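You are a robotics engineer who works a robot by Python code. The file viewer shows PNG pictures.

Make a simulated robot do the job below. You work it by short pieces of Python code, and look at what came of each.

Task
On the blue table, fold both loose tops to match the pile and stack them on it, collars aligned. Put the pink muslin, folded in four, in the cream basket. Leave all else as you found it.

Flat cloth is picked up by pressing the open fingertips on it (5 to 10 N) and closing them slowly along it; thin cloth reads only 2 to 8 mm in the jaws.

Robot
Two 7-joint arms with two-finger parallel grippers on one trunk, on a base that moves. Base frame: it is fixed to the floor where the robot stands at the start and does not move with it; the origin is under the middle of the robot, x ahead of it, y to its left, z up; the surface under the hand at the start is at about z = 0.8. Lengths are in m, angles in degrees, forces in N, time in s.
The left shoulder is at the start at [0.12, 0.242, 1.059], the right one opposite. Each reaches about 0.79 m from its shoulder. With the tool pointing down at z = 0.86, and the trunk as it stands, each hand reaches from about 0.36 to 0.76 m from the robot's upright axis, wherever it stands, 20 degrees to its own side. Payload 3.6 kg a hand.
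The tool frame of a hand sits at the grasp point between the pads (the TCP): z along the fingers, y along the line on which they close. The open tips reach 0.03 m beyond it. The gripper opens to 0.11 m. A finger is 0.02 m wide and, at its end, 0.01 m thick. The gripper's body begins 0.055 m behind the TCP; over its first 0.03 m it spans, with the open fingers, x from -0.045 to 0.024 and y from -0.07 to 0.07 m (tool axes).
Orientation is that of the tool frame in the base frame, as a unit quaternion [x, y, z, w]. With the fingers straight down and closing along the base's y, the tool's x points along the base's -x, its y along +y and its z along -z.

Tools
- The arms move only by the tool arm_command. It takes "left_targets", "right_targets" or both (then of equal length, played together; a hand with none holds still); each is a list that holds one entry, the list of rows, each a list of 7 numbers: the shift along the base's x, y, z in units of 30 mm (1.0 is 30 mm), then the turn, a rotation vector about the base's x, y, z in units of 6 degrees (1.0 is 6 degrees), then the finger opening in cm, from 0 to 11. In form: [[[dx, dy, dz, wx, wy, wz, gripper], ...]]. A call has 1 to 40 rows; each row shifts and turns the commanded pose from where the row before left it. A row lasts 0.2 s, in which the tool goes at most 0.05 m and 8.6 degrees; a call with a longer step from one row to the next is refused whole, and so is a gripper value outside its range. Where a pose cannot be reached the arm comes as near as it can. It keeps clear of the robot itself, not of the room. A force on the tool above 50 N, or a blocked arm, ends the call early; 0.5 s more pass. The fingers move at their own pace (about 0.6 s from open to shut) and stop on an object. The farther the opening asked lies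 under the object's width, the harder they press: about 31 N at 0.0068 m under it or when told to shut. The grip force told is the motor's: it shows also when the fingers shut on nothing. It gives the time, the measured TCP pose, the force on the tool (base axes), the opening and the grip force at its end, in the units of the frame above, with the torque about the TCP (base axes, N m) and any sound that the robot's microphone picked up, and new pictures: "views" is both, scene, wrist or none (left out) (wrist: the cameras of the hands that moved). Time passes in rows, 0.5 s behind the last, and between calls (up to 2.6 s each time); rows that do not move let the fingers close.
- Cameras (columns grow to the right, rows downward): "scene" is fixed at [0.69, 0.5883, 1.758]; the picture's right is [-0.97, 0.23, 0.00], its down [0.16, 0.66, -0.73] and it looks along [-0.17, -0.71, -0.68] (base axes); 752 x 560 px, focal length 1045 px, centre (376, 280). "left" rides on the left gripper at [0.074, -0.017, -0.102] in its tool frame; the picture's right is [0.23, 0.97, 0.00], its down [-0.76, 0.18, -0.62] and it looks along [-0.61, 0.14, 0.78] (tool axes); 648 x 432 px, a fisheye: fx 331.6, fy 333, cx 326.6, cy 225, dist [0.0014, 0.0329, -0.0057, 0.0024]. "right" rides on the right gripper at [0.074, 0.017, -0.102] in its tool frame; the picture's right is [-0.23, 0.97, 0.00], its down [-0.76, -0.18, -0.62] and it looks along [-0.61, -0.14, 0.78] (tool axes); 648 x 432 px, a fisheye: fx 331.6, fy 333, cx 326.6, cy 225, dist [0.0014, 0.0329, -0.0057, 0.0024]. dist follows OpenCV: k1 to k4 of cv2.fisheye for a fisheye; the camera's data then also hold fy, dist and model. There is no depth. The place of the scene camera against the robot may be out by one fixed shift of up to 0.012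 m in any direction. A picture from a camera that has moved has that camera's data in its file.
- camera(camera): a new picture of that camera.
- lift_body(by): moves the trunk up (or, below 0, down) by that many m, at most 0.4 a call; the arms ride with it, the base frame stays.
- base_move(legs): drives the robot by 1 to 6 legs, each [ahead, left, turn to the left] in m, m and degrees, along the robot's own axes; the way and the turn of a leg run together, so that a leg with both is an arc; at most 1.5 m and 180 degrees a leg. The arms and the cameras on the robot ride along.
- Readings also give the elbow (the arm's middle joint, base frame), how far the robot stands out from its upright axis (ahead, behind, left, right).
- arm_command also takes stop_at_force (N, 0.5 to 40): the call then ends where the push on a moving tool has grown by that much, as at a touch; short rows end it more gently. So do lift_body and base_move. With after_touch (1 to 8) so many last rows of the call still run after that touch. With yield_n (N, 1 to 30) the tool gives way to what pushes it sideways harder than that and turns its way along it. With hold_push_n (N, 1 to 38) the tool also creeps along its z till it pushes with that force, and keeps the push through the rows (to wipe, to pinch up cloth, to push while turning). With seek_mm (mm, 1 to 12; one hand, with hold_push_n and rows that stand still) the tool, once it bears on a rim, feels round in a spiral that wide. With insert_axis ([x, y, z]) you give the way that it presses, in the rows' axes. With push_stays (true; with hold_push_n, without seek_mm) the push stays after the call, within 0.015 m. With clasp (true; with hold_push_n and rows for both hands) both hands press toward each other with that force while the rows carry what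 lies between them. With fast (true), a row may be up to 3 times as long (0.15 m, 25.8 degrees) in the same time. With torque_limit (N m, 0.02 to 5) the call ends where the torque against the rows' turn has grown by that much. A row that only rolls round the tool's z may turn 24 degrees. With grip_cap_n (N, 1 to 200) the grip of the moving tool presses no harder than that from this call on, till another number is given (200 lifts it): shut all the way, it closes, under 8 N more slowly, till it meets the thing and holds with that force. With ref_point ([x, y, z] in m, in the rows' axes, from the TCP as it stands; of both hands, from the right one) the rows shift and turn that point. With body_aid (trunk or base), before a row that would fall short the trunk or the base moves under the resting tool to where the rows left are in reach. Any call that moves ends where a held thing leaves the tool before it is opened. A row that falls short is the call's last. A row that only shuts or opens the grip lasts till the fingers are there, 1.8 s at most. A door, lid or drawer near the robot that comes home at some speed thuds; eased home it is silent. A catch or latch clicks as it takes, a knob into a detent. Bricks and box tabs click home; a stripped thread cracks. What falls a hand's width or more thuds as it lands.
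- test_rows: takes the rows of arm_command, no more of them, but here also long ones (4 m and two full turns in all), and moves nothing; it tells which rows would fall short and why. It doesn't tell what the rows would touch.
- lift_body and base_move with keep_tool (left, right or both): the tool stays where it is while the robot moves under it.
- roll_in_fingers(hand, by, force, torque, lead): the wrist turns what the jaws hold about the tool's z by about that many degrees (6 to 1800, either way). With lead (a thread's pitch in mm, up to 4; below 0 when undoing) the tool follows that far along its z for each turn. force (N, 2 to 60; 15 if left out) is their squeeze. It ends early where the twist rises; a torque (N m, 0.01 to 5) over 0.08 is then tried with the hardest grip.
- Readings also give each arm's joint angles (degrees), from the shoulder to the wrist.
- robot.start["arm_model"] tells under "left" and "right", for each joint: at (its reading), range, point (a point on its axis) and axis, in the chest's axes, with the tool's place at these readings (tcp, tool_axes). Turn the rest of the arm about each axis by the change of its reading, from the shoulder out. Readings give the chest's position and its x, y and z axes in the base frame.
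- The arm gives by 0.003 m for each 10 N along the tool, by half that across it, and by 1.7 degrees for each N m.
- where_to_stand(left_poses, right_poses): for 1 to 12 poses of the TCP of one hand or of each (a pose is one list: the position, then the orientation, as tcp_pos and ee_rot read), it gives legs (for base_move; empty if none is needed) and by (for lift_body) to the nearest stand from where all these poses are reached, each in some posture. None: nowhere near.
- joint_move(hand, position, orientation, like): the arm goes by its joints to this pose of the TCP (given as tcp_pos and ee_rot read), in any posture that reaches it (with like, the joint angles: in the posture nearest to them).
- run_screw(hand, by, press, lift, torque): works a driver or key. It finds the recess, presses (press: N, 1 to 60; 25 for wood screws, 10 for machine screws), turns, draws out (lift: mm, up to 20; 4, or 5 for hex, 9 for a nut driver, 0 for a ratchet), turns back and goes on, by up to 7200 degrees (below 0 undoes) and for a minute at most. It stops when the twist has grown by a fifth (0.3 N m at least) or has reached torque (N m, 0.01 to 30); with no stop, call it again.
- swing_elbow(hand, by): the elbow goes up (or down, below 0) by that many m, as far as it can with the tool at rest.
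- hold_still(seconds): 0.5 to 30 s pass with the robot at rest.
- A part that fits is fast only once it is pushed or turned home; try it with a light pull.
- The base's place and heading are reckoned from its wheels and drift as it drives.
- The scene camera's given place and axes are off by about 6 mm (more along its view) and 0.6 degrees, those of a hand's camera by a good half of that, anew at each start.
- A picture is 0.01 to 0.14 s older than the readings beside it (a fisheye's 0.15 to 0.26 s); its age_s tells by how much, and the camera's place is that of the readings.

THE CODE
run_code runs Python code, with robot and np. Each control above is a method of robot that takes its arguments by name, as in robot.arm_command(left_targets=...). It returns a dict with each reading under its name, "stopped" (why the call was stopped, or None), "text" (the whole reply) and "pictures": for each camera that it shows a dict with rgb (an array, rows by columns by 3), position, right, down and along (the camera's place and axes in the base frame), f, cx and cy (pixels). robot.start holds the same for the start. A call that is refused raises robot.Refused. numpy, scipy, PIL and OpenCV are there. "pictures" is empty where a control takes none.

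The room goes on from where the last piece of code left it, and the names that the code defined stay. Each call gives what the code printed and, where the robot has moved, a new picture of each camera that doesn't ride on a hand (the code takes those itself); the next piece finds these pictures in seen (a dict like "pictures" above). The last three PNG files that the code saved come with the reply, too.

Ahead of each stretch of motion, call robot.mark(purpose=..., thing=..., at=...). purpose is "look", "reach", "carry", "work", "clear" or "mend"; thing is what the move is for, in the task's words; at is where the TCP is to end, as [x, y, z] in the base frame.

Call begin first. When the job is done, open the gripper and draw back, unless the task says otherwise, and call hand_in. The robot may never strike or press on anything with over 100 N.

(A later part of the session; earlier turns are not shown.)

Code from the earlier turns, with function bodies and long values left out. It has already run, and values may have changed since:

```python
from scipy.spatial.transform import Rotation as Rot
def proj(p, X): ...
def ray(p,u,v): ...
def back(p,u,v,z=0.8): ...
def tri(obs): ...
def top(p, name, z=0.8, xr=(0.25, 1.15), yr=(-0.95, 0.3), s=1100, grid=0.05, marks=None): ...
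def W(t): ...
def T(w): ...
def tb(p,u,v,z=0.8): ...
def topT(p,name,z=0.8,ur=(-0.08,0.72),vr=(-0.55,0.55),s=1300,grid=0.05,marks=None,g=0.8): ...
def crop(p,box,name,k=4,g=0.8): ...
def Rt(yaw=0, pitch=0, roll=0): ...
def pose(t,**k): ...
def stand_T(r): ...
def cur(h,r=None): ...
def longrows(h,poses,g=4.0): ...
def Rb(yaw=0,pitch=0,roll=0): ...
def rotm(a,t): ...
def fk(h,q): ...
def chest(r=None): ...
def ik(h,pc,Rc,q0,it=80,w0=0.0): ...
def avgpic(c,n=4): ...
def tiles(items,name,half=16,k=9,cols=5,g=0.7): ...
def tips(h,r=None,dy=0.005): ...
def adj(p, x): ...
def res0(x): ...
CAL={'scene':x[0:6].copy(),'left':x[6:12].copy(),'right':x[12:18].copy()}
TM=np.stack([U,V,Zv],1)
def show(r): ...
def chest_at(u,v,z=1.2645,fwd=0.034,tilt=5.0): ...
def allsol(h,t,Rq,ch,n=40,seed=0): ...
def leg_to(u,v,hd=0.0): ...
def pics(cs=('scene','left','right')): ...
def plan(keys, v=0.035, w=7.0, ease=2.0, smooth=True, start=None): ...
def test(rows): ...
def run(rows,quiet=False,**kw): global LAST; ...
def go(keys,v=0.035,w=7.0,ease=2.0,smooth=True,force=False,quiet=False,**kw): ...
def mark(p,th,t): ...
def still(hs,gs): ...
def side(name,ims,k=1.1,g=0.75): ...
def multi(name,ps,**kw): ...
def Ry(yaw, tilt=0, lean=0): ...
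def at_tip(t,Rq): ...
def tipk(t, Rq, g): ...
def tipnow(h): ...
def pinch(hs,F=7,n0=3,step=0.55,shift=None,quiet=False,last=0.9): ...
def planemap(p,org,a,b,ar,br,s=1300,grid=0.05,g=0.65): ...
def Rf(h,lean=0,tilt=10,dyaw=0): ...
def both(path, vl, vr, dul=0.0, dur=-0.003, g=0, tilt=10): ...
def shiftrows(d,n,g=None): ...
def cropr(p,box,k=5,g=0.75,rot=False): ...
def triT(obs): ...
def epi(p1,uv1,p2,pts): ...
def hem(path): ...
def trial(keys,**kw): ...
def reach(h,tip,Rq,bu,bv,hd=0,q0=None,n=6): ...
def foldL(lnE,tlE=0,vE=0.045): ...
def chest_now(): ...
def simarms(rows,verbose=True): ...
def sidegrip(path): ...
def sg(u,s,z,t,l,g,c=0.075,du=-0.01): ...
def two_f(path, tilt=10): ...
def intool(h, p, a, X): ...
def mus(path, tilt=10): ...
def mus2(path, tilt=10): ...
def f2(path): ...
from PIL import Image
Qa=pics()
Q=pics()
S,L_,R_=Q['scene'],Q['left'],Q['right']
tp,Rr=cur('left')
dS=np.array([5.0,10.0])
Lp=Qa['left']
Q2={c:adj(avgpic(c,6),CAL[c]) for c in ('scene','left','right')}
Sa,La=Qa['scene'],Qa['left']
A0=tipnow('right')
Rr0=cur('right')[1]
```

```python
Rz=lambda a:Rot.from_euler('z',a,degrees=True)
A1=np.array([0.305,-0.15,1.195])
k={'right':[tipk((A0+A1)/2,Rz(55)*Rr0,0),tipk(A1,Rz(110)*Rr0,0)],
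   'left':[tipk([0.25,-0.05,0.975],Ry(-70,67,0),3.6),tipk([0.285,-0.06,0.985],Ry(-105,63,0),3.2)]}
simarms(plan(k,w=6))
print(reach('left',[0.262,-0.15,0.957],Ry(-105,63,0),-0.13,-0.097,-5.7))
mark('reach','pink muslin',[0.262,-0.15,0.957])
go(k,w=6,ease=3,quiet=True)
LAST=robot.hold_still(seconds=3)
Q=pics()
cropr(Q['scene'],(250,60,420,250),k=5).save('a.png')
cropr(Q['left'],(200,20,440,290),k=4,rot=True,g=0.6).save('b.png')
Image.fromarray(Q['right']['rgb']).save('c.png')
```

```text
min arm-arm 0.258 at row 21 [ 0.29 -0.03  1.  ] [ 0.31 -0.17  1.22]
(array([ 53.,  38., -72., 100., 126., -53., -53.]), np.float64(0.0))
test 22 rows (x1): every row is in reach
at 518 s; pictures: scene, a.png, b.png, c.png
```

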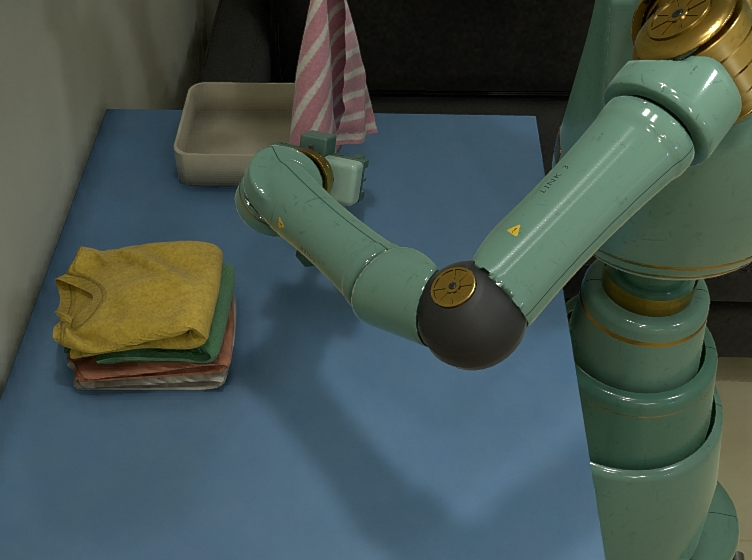

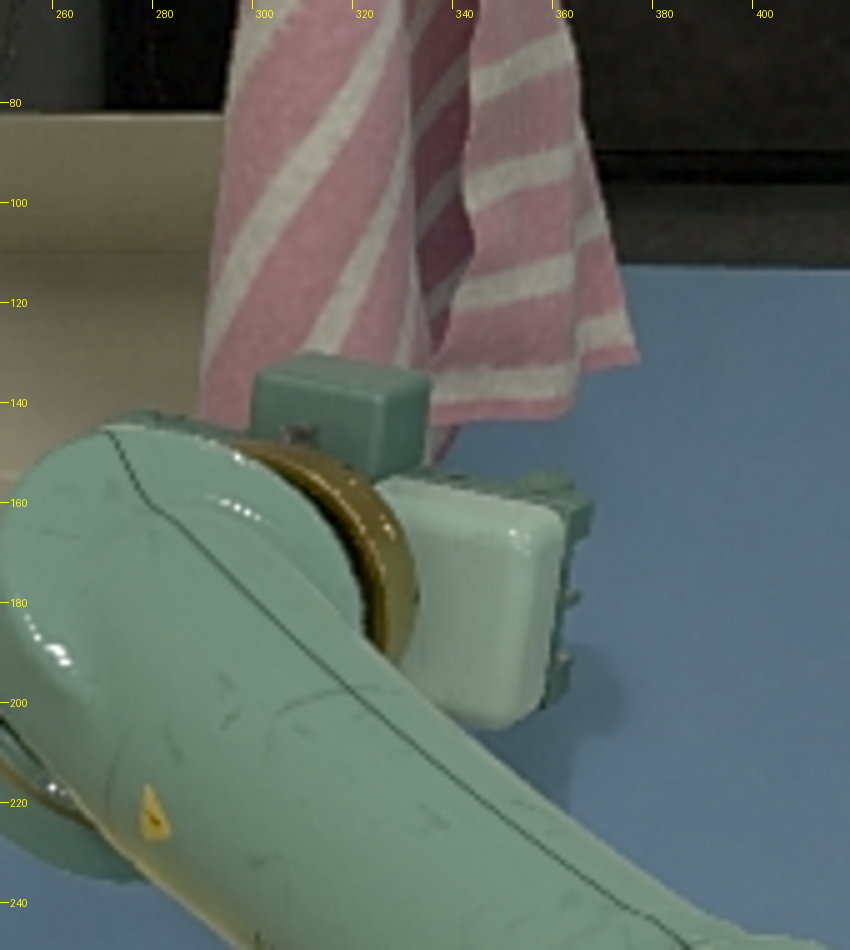

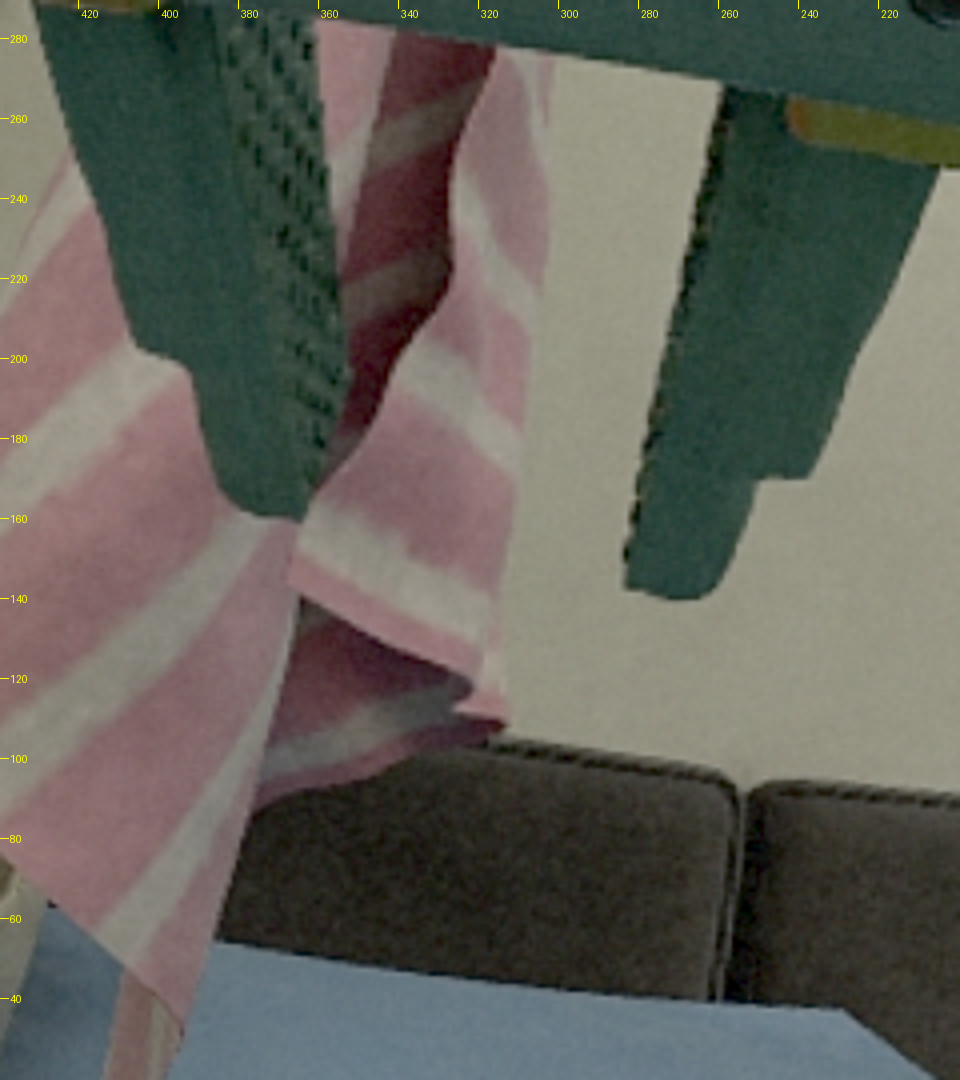

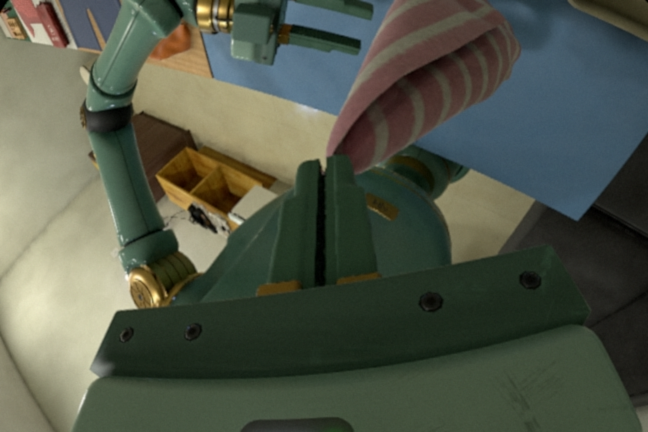

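```python
S,L_,R_=Q['scene'],Q['left'],Q['right']
tp,Rr=cur('left')
for nm,sp,lp in (('B',(332,144.5),(367,145)),('st1top',(335.5,134.5),(360,168)),('st2bot',(340.5,121),(343,193)),('st2top',(341.5,116),(336,205)),('st3bot',(343,101),(326,232)),('r1',(363,142),(322,119)),('bend',(377,132),(313,108))):
    X,r=triT([(S,*(np.array(sp)+[4.5,9.5])),(L_,*lp)]);print(nm,X,np.round(r,1).tolist(),np.linalg.norm(X-A1).round(3),'tool',np.round(Rr.inv().apply(W(X)-tp),3))
cropr(Q['left'],(300,90,440,220),k=7,rot=True,g=0.6).save('b.png')
cropr(Q['scene'],(305,80,385,160),k=11).save('a.png')
```

```text
B [ 0.3    -0.1165  0.9648] [[-1.6, -0.3], [-3.2, -1.3]] 0.233 tool [-0.005  0.029  0.084]
st1top [ 0.297  -0.1186  0.9792] [[-2.9, -0.5], [-5.6, -2.2]] 0.218 tool [-0.02   0.027  0.08 ]
st2bot [ 0.29   -0.1227  0.997 ] [[-2.5, -0.5], [-4.6, -1.9]] 0.2 tool [-0.038  0.021  0.077]
st2top [ 0.288  -0.1214  1.0054] [[-2.0, -0.4], [-3.7, -1.5]] 0.192 tool [-0.045  0.019  0.072]
st3bot [ 0.2853 -0.1253  1.0248] [[-1.5, -0.3], [-2.6, -1.1]] 0.173 tool [-0.064  0.017  0.068]
r1 [ 0.2629 -0.1445  0.95  ] [[-2.4, -1.1], [-4.1, -2.5]] 0.249 tool [-0.009  0.     0.123]
bend [ 0.2455 -0.1849  0.9369] [[-2.2, -1.2], [-3.4, -2.2]] 0.267 tool [-0.017 -0.006  0.168]
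at 518 s; pictures: b.png, a.png
```

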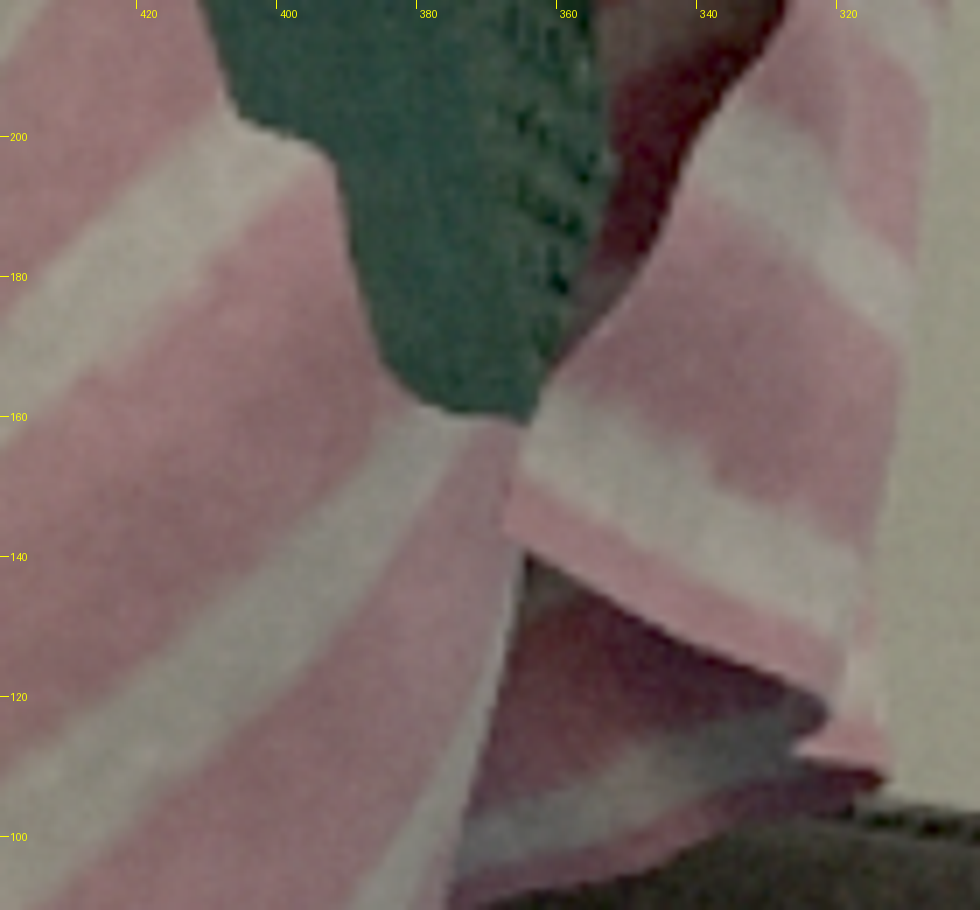

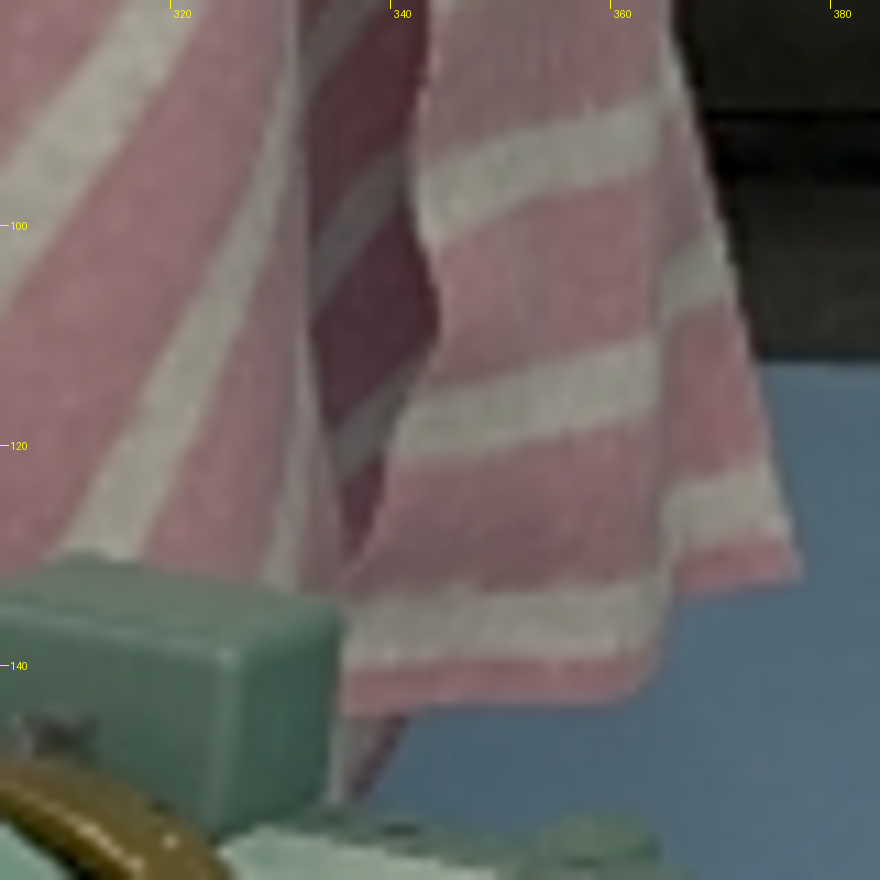

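```python
def epi(lp,curve,dS=(4.5,9.5)):
    d=ray(L_,*lp);d=d/np.linalg.norm(d);o=np.asarray(L_['position'])
    ts=np.linspace(0.12,0.35,461);X=o+ts[:,None]*d;P=proj(S,X)-dS
    c=np.array(curve,float);cc=np.concatenate([np.linspace(c[i],c[i+1],50) for i in range(len(c)-1)])
    D=np.linalg.norm(P[:,None]-cc[None],axis=2);i,j=np.unravel_index(D.argmin(),D.shape)
    return np.round(T(X[i]),3),round(D.min(),1),P[i].round(0),np.round(Rr.inv().apply(X[i]-tp),3)
a=[(300,155),(306,142),(312,130),(320,115),(327,100),(331,88)]
b=[(322,170),(327,145),(330,130),(332,118)]
c=[(289,135),(292,125),(300,103),(312,87),(325,68)]
for lp in ((425,108),(400,135),(380,158)): print('alpha',lp,epi(lp,a))
for lp in ((408,57),(390,80),(372,115)): print('beta',lp,epi(lp,b))
for lp in ((440,170),(410,195)): print('gamma',lp,epi(lp,c))
cropr(Q['left'],(280,0,520,290),k=4,rot=True,g=0.6).save('b.png')
cropr(Q['right'],(300,0,480,90),k=6,g=0.6).save('c.png')
print(proj(R_,W([0.30,-0.1165,0.965])))
```

```text
alpha (425, 108) (array([ 0.338, -0.172,  0.923]), np.float64(0.1), array([305., 144.]), array([0.012, 0.08 , 0.141]))
alpha (400, 135) (array([ 0.323, -0.188,  0.946]), np.float64(0.1), array([316., 123.]), array([-0.017,  0.07 ,  0.148]))
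alpha (380, 158) (array([ 0.311, -0.201,  0.968]), np.float64(0.1), array([325., 104.]), array([-0.044,  0.062,  0.152]))
beta (408, 57) (array([ 0.317, -0.161,  0.888]), np.float64(1.3), array([321., 170.]), array([0.045, 0.057, 0.153]))
beta (390, 80) (array([ 0.308, -0.117,  0.922]), np.float64(3.0), array([325., 171.]), array([0.033, 0.037, 0.101]))
beta (372, 115) (array([ 0.304, -0.077,  0.953]), np.float64(4.2), array([326., 171.]), array([0.023, 0.022, 0.055]))
gamma (440, 170) (array([ 0.352, -0.135,  0.969]), np.float64(0.1), array([290., 132.]), array([-0.011,  0.084,  0.086]))
gamma (410, 195) (array([ 0.34 , -0.17 ,  0.992]), np.float64(0.0), array([301., 102.]), array([-0.048,  0.081,  0.108]))
[419.7448  18.0641]
at 518 s; pictures: b.png, c.png
```

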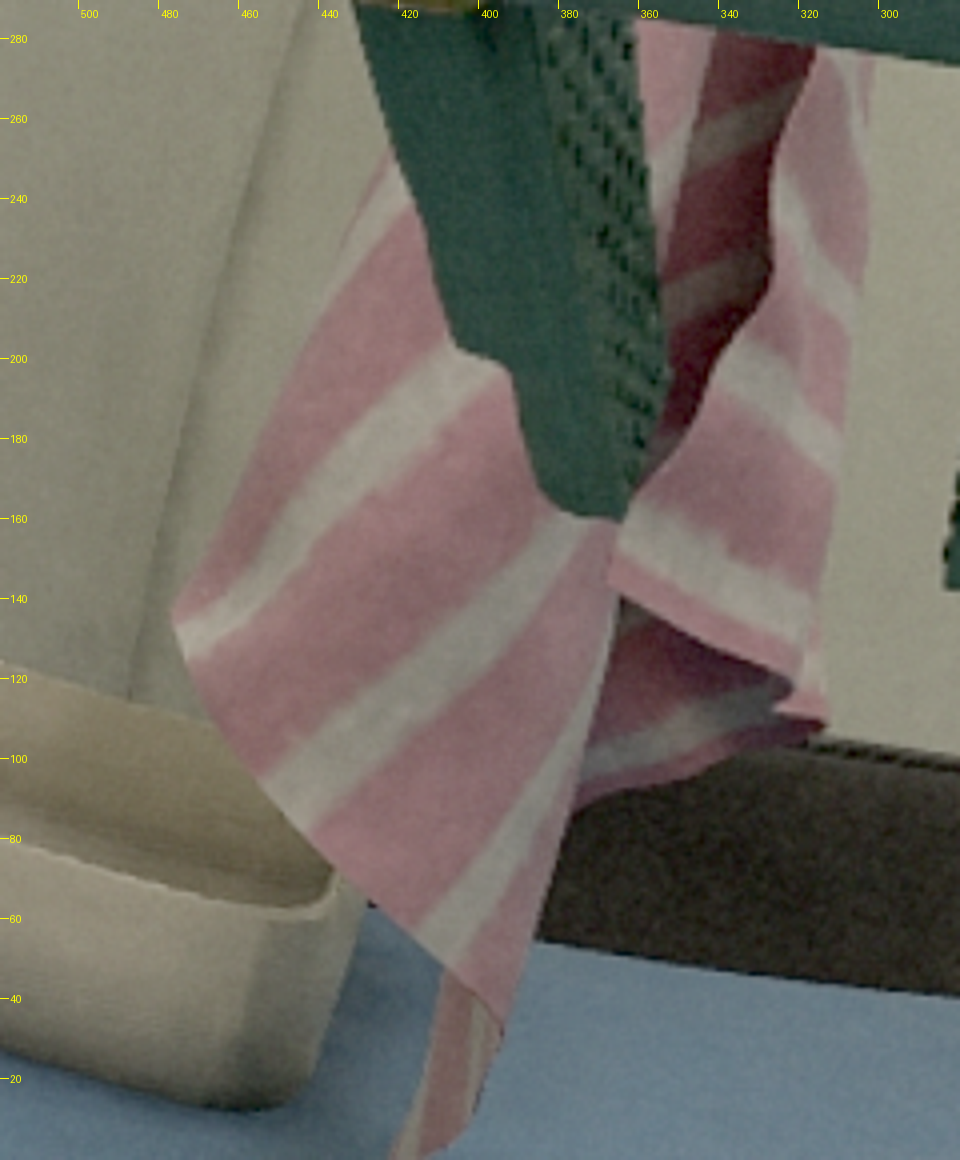

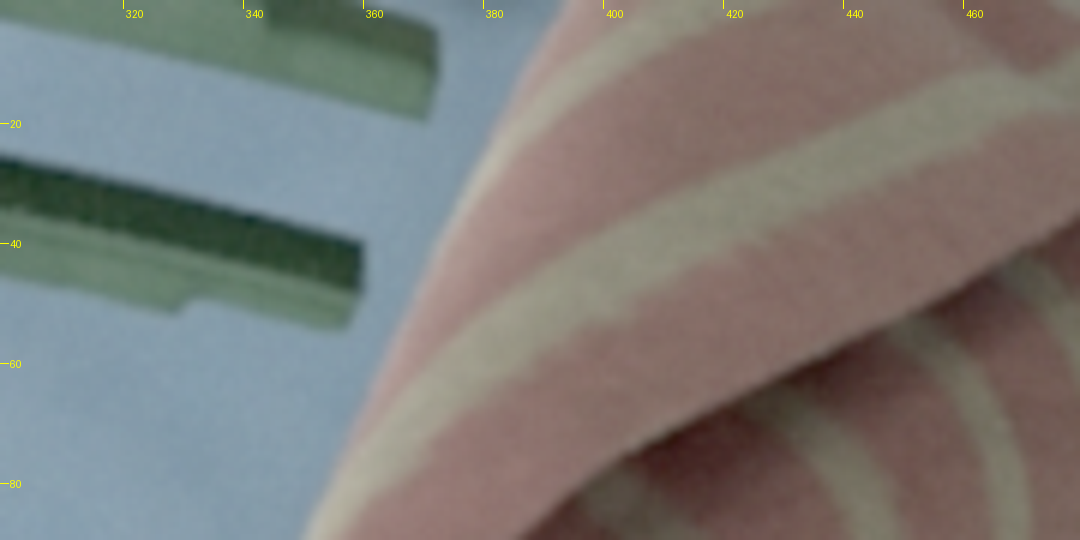

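```python
a2=[(292,168),(300,155),(306,142),(312,130),(320,115),(327,100),(331,88)]
for lp in ((470,130),(440,170),(410,195)): print('gamma-a',lp,epi(lp,a2))
for lp in ((448,90),(425,108),(400,135),(380,158)): print('alpha-b',lp,epi(lp,[(305,190),(315,170),(323,148),(329,130),(332,118)]))
d=ray(L_,478,135);d/=np.linalg.norm(d)
for t in (0.16,0.18,0.2,0.22):
    X=np.asarray(L_['position'])+t*d;print(t,T(X).round(3),(proj(S,X)-[4.5,9.5]).round(0),np.linalg.norm(T(X)-A1).round(3))
d=ray(L_,394,35);d/=np.linalg.norm(d)
for t in (0.2,0.22,0.24,0.26,0.28):
    X=np.asarray(L_['position'])+t*d;print(t,T(X).round(3),(proj(S,X)-[4.5,9.5]).round(0),np.linalg.norm(T(X)-A1).round(3))
cropr(Q['scene'],(270,0,390,160),k=7).save('a.png')
```

```text
gamma-a (470, 130) (array([ 0.355, -0.085,  0.947]), np.float64(6.6), array([286., 170.]), array([0.03 , 0.073, 0.052]))
gamma-a (440, 170) (array([ 0.34 , -0.068,  0.972]), np.float64(0.1), array([295., 163.]), array([0.014, 0.055, 0.029]))
gamma-a (410, 195) (array([ 0.33 , -0.08 ,  0.987]), np.float64(0.1), array([304., 147.]), array([-0.006,  0.048,  0.035]))
alpha-b (448, 90) (array([ 0.335, -0.056,  0.938]), np.float64(4.8), array([300., 191.]), array([0.049, 0.047, 0.036]))
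alpha-b (425, 108) (array([ 0.326, -0.051,  0.95 ]), np.float64(0.0), array([307., 186.]), array([0.04 , 0.037, 0.028]))
alpha-b (400, 135) (array([ 0.318, -0.06 ,  0.962]), np.float64(0.0), array([313., 174.]), array([0.024, 0.032, 0.033]))
alpha-b (380, 158) (array([ 0.312, -0.074,  0.973]), np.float64(0.1), array([319., 159.]), array([0.007, 0.029, 0.041]))
0.16 [ 0.354 -0.066  0.952] [285. 177.] 0.262
0.18 [ 0.359 -0.085  0.949] [282. 169.] 0.26
0.2 [ 0.365 -0.104  0.945] [279. 162.] 0.261
0.22 [ 0.37  -0.123  0.942] [277. 155.] 0.263
0.2 [ 0.306 -0.097  0.9  ] [326. 194.] 0.299
0.22 [ 0.305 -0.115  0.892] [328. 189.] 0.305
0.24 [ 0.305 -0.134  0.884] [329. 185.] 0.311
0.26 [ 0.304 -0.152  0.876] [330. 181.] 0.319
0.28 [ 0.303 -0.17   0.869] [332. 177.] 0.327
at 518 s; pictures: a.png
```

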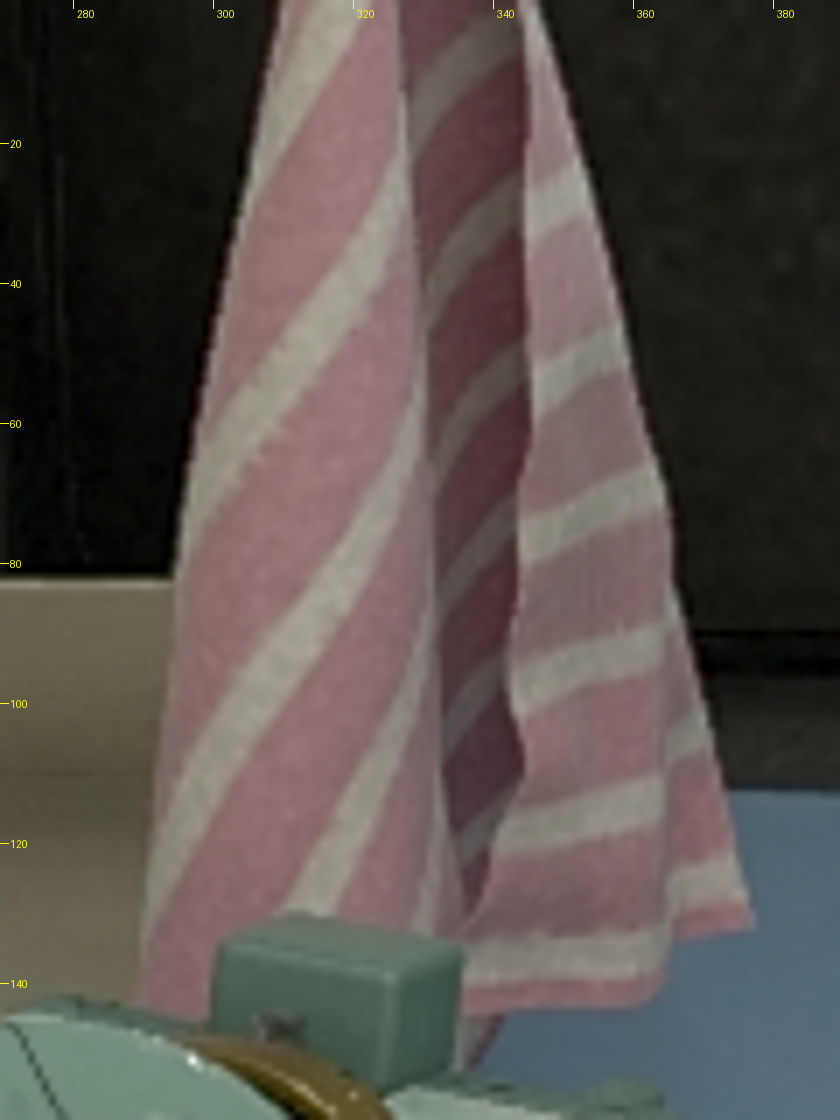

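```python
for X in ([0.34,-0.068,0.972],[0.33,-0.08,0.987],[0.312,-0.074,0.973],[0.318,-0.06,0.962],[0.352,-0.135,0.969],[0.34,-0.17,0.992],[0.311,-0.201,0.968]):
    print(X,proj(R_,W(X)).round(0))
for nm,pt in (('F1 up',[-0.01,0.016,0.03]),('F2 up',[-0.01,-0.016,0.03])):
    X=tp+Rr.apply(pt);print(nm,T(X).round(3),proj(R_,X).round(1))
# upper stripes: right camera against scene
def epi2(P,px,curve,dS=(4,9),t0=0.08,t1=0.35):
    d=ray(P,*px);d=d/np.linalg.norm(d);o=np.asarray(P['position'])
    ts=np.linspace(t0,t1,541);X=o+ts[:,None]*d;Pp=proj(S,X)-dS
    c=np.array(curve,float);cc=np.concatenate([np.linspace(c[i],c[i+1],50) for i in range(len(c)-1)])
    D=np.linalg.norm(Pp[:,None]-cc[None],axis=2);i,j=np.unravel_index(D.argmin(),D.shape)
    return np.round(T(X[i]),3),round(D.min(),1),Pp[i].round(0)
# silhouette rays of the right camera: where they cross heights
for px in ((395,0),(380,28),(362,70),(345,105)):
    print(px,[tb(R_,*px,z).round(3).tolist() for z in (1.15,1.1,1.05,1.0,0.965)])
print(T(R_['position']))
```

```text
[0.34, -0.068, 0.972] [374. -29.]
[0.33, -0.08, 0.987] [378. -14.]
[0.312, -0.074, 0.973] [378.  -1.]
[0.318, -0.06, 0.962] [370. -12.]
[0.352, -0.135, 0.969] [446. -27.]
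[0.34, -0.17, 0.992] [477.   2.]
[0.311, -0.201, 0.968] [507.  37.]
F1 up [ 0.3   -0.069  0.993] [362.9  14.8]
F2 up [ 0.269 -0.06   0.993] [354.   40.9]
(395, 0) [[0.375, -0.158, 1.15], [0.358, -0.139, 1.1], [0.341, -0.121, 1.05], [0.324, -0.102, 1.0], [0.312, -0.089, 0.965]]
(380, 28) [[0.36, -0.152, 1.15], [0.338, -0.132, 1.1], [0.316, -0.111, 1.05], [0.293, -0.09, 1.0], [0.277, -0.076, 0.965]]
(362, 70) [[0.336, -0.145, 1.15], [0.304, -0.122, 1.1], [0.273, -0.098, 1.05], [0.241, -0.075, 1.0], [0.219, -0.058, 0.965]]
(345, 105) [[0.312, -0.136, 1.15], [0.27, -0.11, 1.1], [0.229, -0.083, 1.05], [0.188, -0.056, 1.0], [0.159, -0.037, 0.965]]
[ 0.4186 -0.2062  1.2798]
at 518 s; pictures: none, as the robot has not moved
```

```python
Rg=Ry(-93,63,0)
mark('reach','pink muslin',[0.27,-0.128,0.968])
go({'left':[tipk([0.276,-0.100,1.036],Rg,3.2)]},v=0.025,quiet=True)
LAST=robot.hold_still(seconds=0.5)
Q=pics();S,L_,R_=Q['scene'],Q['left'],Q['right'];tp,Rr=cur('left')
cropr(Q['scene'],(270,40,400,200),k=6).save('a.png')
cropr(Q['left'],(240,0,480,290),k=4,rot=True,g=0.6).save('b.png')
cropr(Q['right'],(320,0,500,130),k=5,g=0.6).save('c.png')
```

```text
test 5 rows (x1): every row is in reach
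at 520 s; pictures: scene, a.png, b.png, c.png
```

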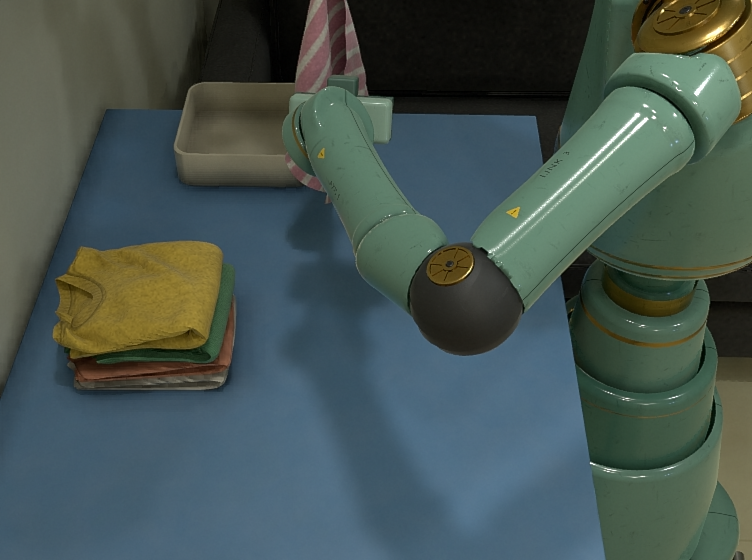

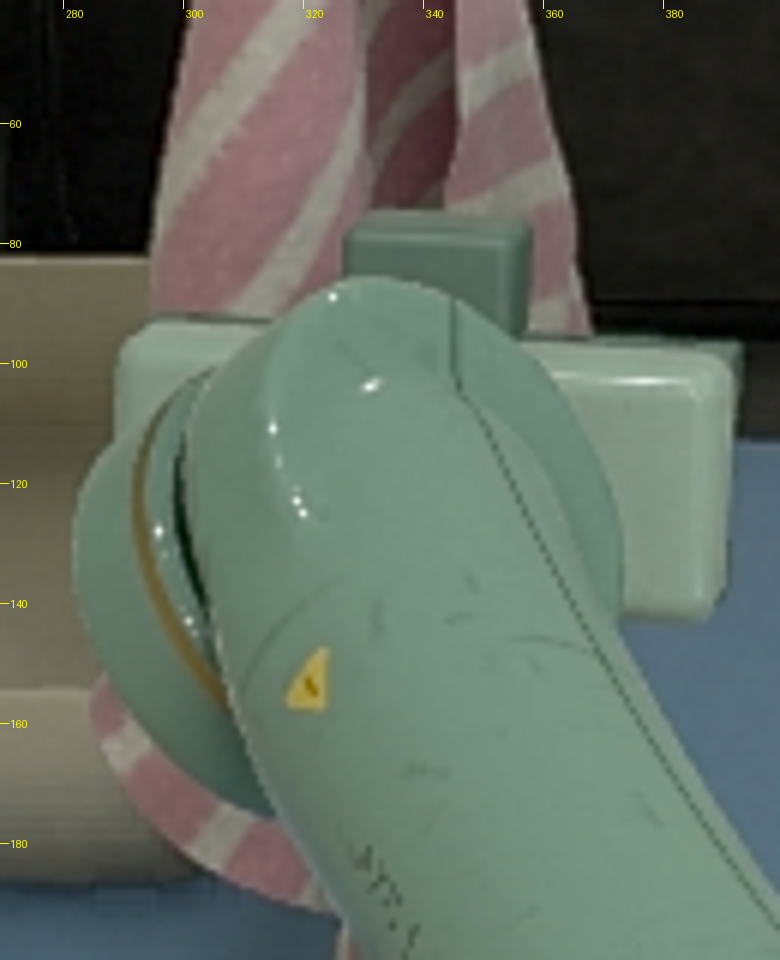

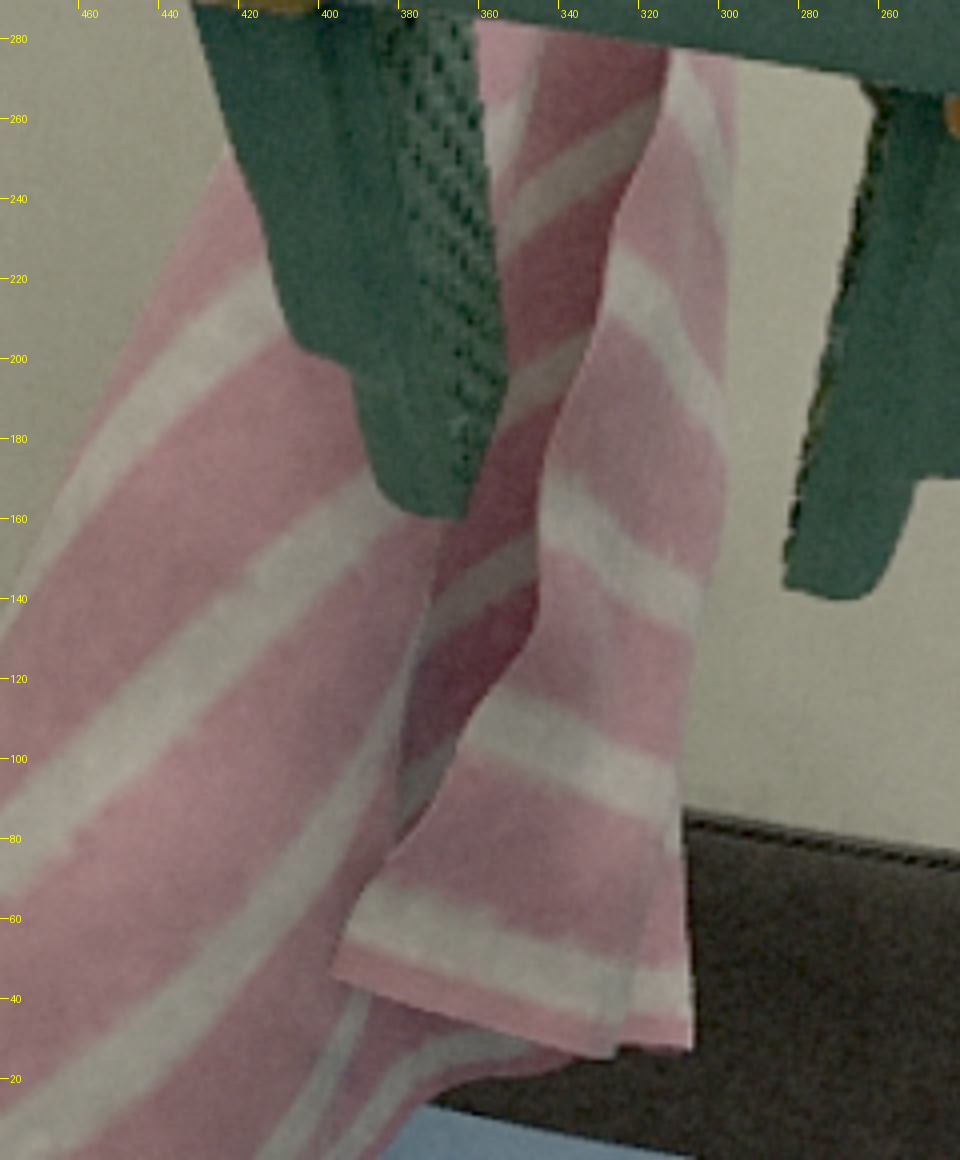

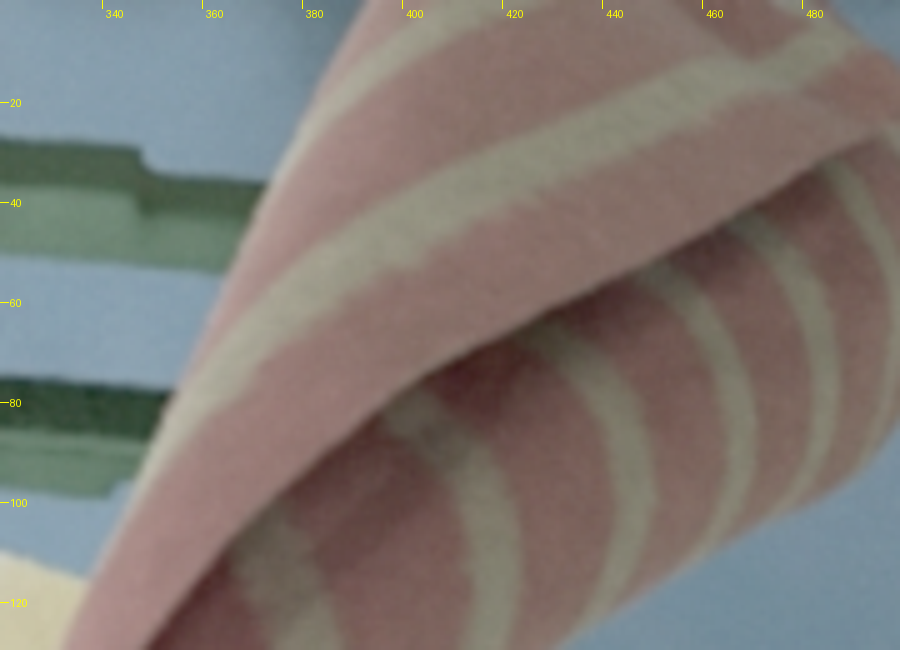

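```python
def camat(p,tp,Rr,tip,Rq):
    tq=W(at_tip(tip,Rq));M=Rq*Rr.inv();q=dict(p)
    q['position']=tq+M.apply(np.asarray(p['position'])-tp)
    for k_ in ('right','down','along'): q[k_]=M.apply(p[k_])
    return q
L0=camat(L_,tp,Rr,[0.285,-0.06,0.985],Ry(-105,63,0))
for nm,l0,l1 in (('B',(367.5,144),(397,46)),('st1top',(360,168),(386,68)),('st2bot',(343,193),(365,103)),('st2top',(336,205),(356,117)),('st3bot',(326,232),(344.5,154)),('st3top',(325,245),(342,171)),('r1',(322,119),(326,25)),('bend',(313,108),(306,27))):
    X,r=triT([(L0,*l0),(L_,*l1)]);print(nm,X,np.round(r,1).tolist(),np.linalg.norm(X-A1).round(3),'tool',np.round(Rr.inv().apply(W(X)-tp),3))
for px in ((370,155),(374,130),(380,100),(355,215)):
    d=ray(L_,*px);d/=np.linalg.norm(d);o=np.asarray(L_['position']);To=T(o);Td=TM.T@d
    print(px,[(To+Td*(vv-To[1])/Td[1]).round(3).tolist() for vv in (-0.12,-0.135,-0.15)])
```

```text
B [ 0.3026 -0.113   0.9657] [[0.5, 0.5], [-0.5, -0.6]] 0.232 tool [0.057 0.028 0.073]
st1top [ 0.3001 -0.1124  0.9799] [[-1.0, -1.1], [1.2, 1.3]] 0.218 tool [0.045 0.025 0.066]
st2bot [ 0.2934 -0.1203  0.9981] [[0.2, 0.3], [-0.3, -0.3]] 0.199 tool [0.025 0.019 0.065]
st2top [ 0.2904 -0.1206  1.0064] [[0.1, 0.1], [-0.1, -0.1]] 0.191 tool [0.017 0.016 0.062]
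st3bot [ 0.288  -0.1226  1.0257] [[0.8, 1.1], [-1.0, -1.4]] 0.172 tool [-0.001  0.014  0.055]
st3top [ 0.2888 -0.1244  1.0347] [[0.7, 1.0], [-0.9, -1.2]] 0.163 tool [-0.01   0.015  0.052]
r1 [ 0.2656 -0.1424  0.9517] [[-1.0, -0.8], [1.1, 1.0]] 0.247 tool [ 0.056 -0.008  0.107]
bend [ 0.25   -0.1793  0.94  ] [[0.1, 0.1], [-0.1, -0.1]] 0.263 tool [ 0.049 -0.021  0.146]
(370, 155) [[0.301, -0.12, 1.024], [0.304, -0.135, 1.023], [0.307, -0.15, 1.023]]
(374, 130) [[0.301, -0.12, 1.011], [0.303, -0.135, 1.009], [0.306, -0.15, 1.007]]
(380, 100) [[0.301, -0.12, 0.995], [0.303, -0.135, 0.992], [0.306, -0.15, 0.988]]
(355, 215) [[0.3, -0.12, 1.056], [0.303, -0.135, 1.058], [0.305, -0.15, 1.06]]
at 520 s; pictures: none, as the robot has not moved
```

```python
Rg2=Ry(-98,63,0)
go({'left':[tipk([0.2795,-0.118,1.030],Rg,3.2),tipk([0.2785,-0.142,1.016],Rg,3.2),tipk([0.273,-0.140,0.992],Ry(-96,63,0),3.2),tipk([0.273,-0.131,0.970],Rg2,3.0)]},v=0.012,quiet=True)
LAST=robot.hold_still(seconds=0.6)
Q=pics();S,L_,R_=Q['scene'],Q['left'],Q['right'];tp,Rr=cur('left')
cropr(Q['left'],(240,40,480,290),k=4,rot=True,g=0.6).save('b.png')
print(tipnow('left'))
```

```text
test 11 rows (x1): every row is in reach
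[ 0.2732 -0.131   0.9698]
at 523 s; pictures: scene, b.png
```

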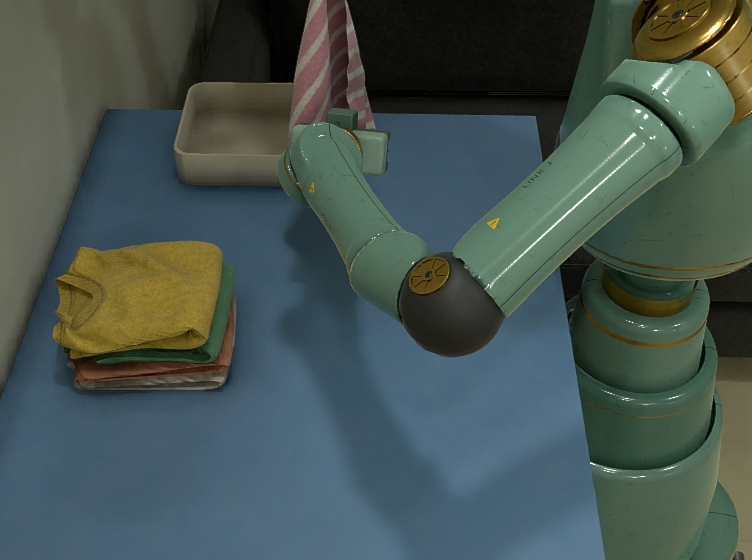

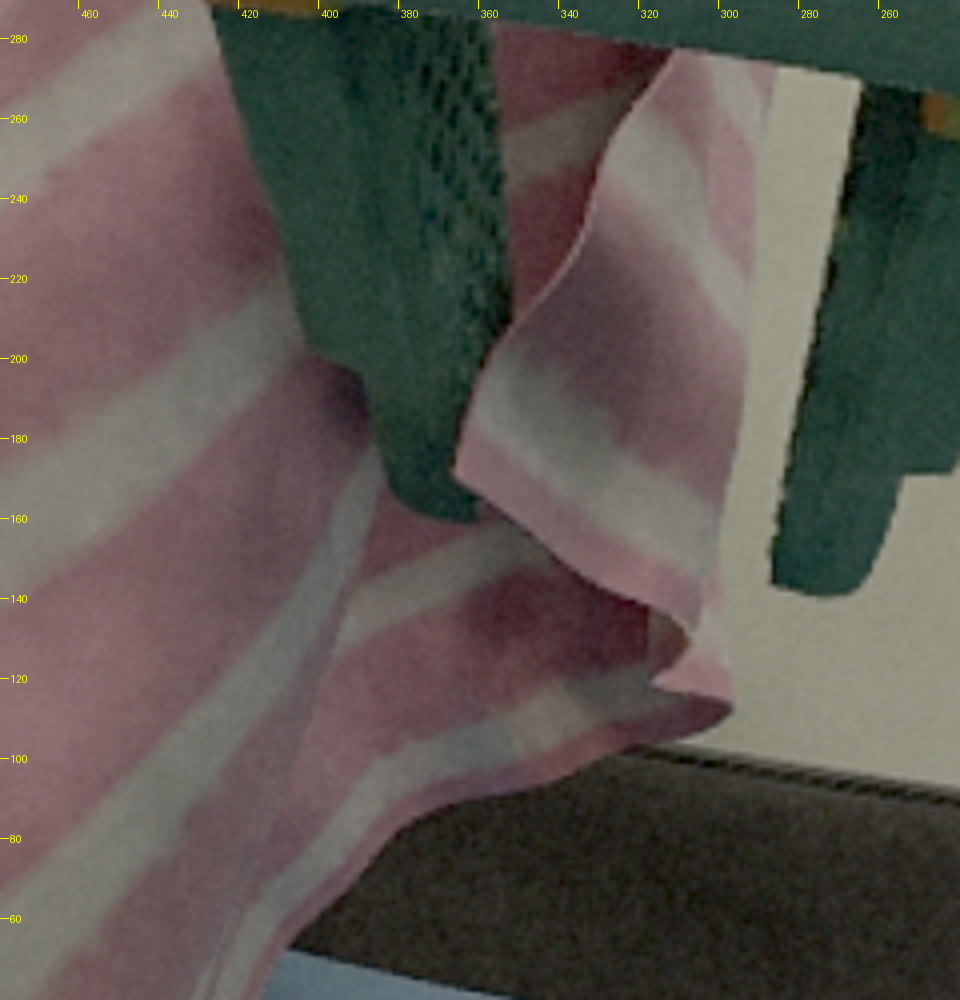

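```python
def onplane(p,px,y):
    d=Rr.inv().apply(ray(p,*px));o=Rr.inv().apply(np.asarray(p['position'])-tp);return np.round(o+d*(y-o[1])/d[1],4)
for px in ((366,172),(357,199),(360,160),(351,195)):
    print(px,[onplane(L_,px,y).tolist() for y in (0.012,0.015)])
print(intool('left',L_,(306,132),[0.262,-0.146,0.952]))
cropr(Q['left'],(290,130,400,240),k=9,rot=True,g=0.55).save('b.png')
```

```text
(366, 172) [[0.0235, 0.012, -0.0079], [0.0174, 0.015, 0.0037]]
(357, 199) [[0.0128, 0.012, -0.0079], [0.0054, 0.015, 0.0037]]
(360, 160) [[0.0207, 0.012, 0.0057], [0.0143, 0.015, 0.019]]
(351, 195) [[0.0074, 0.012, 0.0024], [-0.0007, 0.015, 0.0153]]
(array([ 0.0075, -0.0077,  0.0521]), array([ 0.2634, -0.1462,  0.9532]))
at 523 s; pictures: b.png
```

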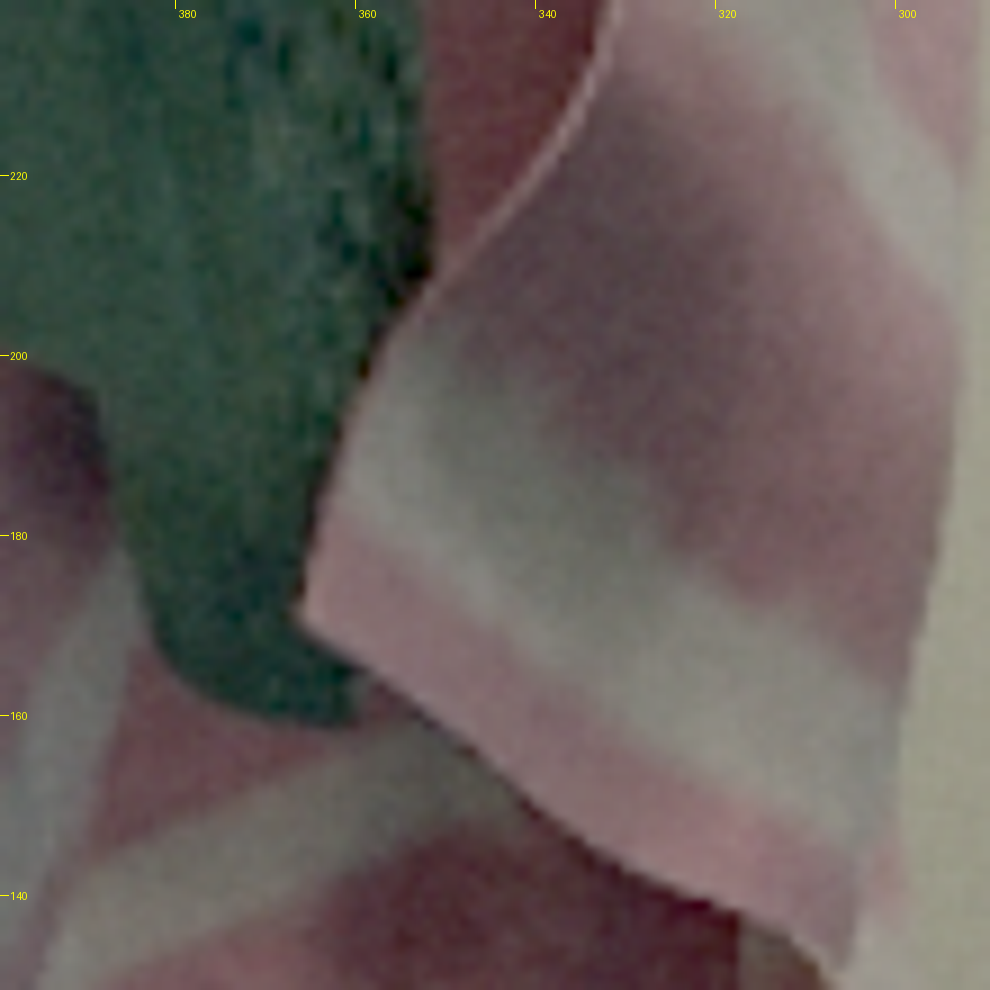

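```python
t0=tipnow('left');yt=TM.T@Rr.apply([0,1,0]);xt=TM.T@Rr.apply([1,0,0])
d=0.004*yt+0.003*xt
rows={'left':[[*map(float,TM@d*f/0.03),0,0,0,g] for f,g in ((0.35,2.3),(0.35,1.6),(0.3,0.9),(0,0),(0,0))]}
r=run(rows,quiet=True);print(r['left_grip_width'],r['left_finger_force'])
Q=pics();cropr(Q['left'],(240,40,480,290),k=4,rot=True,g=0.6).save('b.png')
```

```text
0.0017 30.6
at 525 s; pictures: scene, b.png
```

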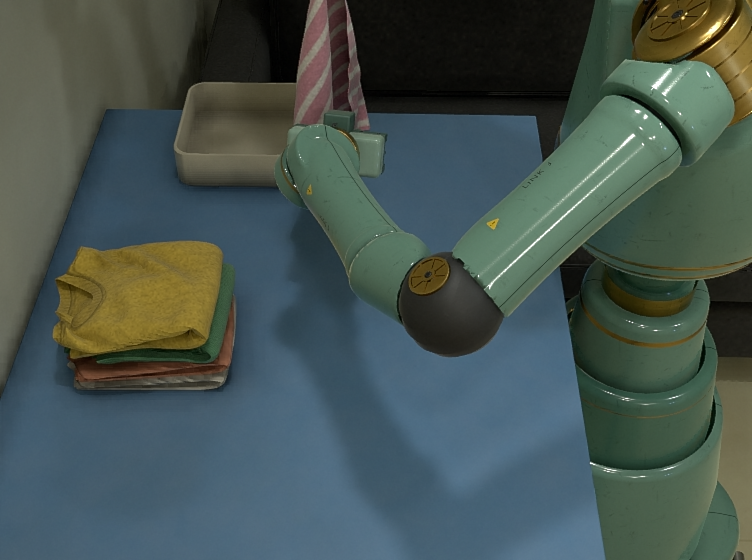

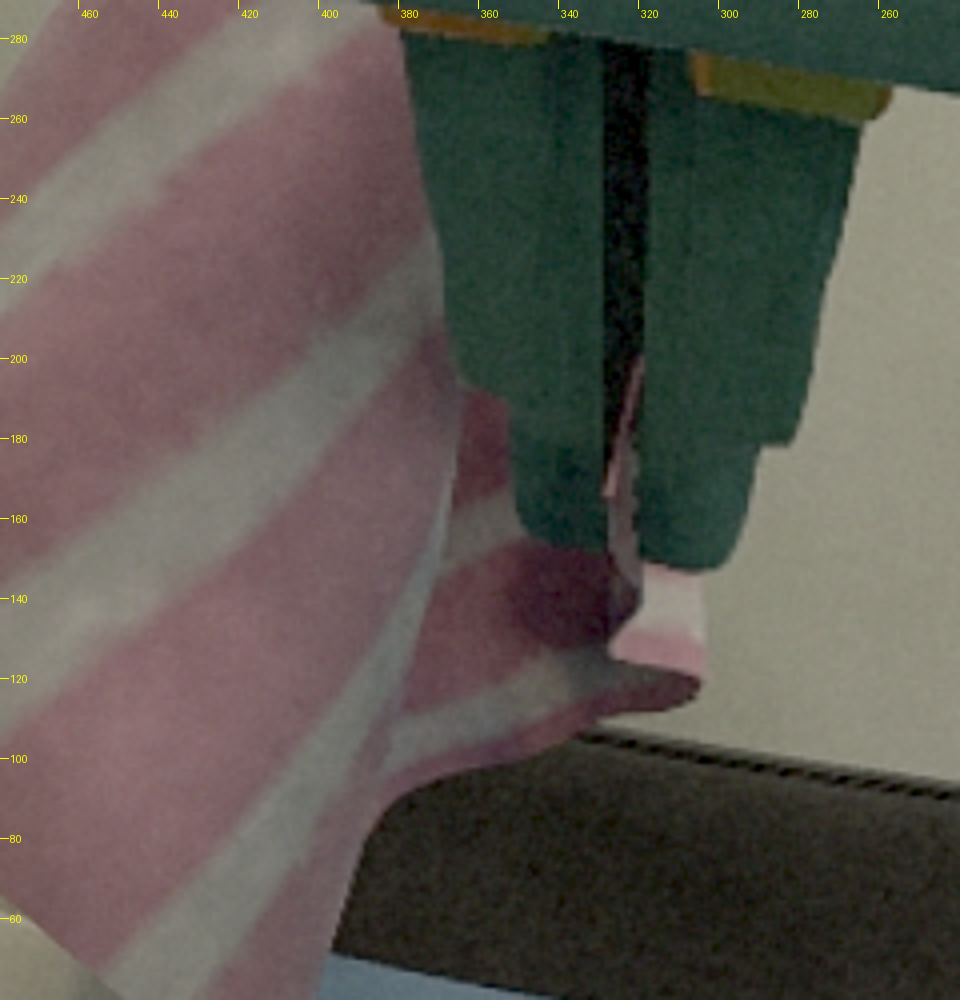

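```python
print(np.linalg.norm(tipnow('left')-tipnow('right')))
k={'left':[tipk([0.277,-0.07,0.995],Ry(-95,55,0),0),tipk([0.277,0.0,1.06],Ry(-92,33,3),0),tipk([0.278,0.04,1.105],Rf('left',8,6),0)],
   'right':[tipk([0.30,-0.16,1.192],Rz(80)*Rf('right',32,8),0),tipk([0.29,-0.175,1.175],Rz(38)*Rf('right',22,9),0),tipk([0.276,-0.18,1.105],Rf('right',8,10),0)]}
rows=plan(k,v=0.025,w=6.5,ease=3);simarms(rows)
pl=tipnow('left');pr=tipnow('right')
def tippath(rows,h):
    p,Rr=cur(h);o=[]
    for r in rows[h]:
        p=p+np.array(r[:3])*0.03;Rr=Rot.from_rotvec(np.radians(np.array(r[3:6])*6))*Rr;o.append(T(p+Rr.apply([0,0,0.03])))
    return np.array(o)
print(np.linalg.norm(tippath(rows,'left')-tippath(rows,'right'),axis=1).round(3))
mark('work','pink muslin',[0.278,0.04,1.105])
go(k,v=0.025,w=6.5,ease=3,quiet=True)
LAST=robot.hold_still(seconds=1.0);print(LAST['left_grip_width'],LAST['right_grip_width'])
Q=pics()
for c in ('left','right'): Image.fromarray(Q[c]['rgb']).rotate(180).save(c+'.png')
cropr(Q['scene'],(260,0,460,300),k=3).save('a.png')
```

```text
0.22979472440189336
min arm-arm 0.227 at row 17 [0.27 0.04 1.12] [ 0.27 -0.19  1.16]
[0.229 0.228 0.225 0.223 0.22  0.218 0.216 0.214 0.212 0.21  0.209 0.209 0.21  0.211 0.211 0.212 0.214 0.217 0.219 0.22 ]
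test 20 rows (x1): every row is in reach
0.0017 0.0014
at 531 s; pictures: scene, left.png, right.png, a.png
```

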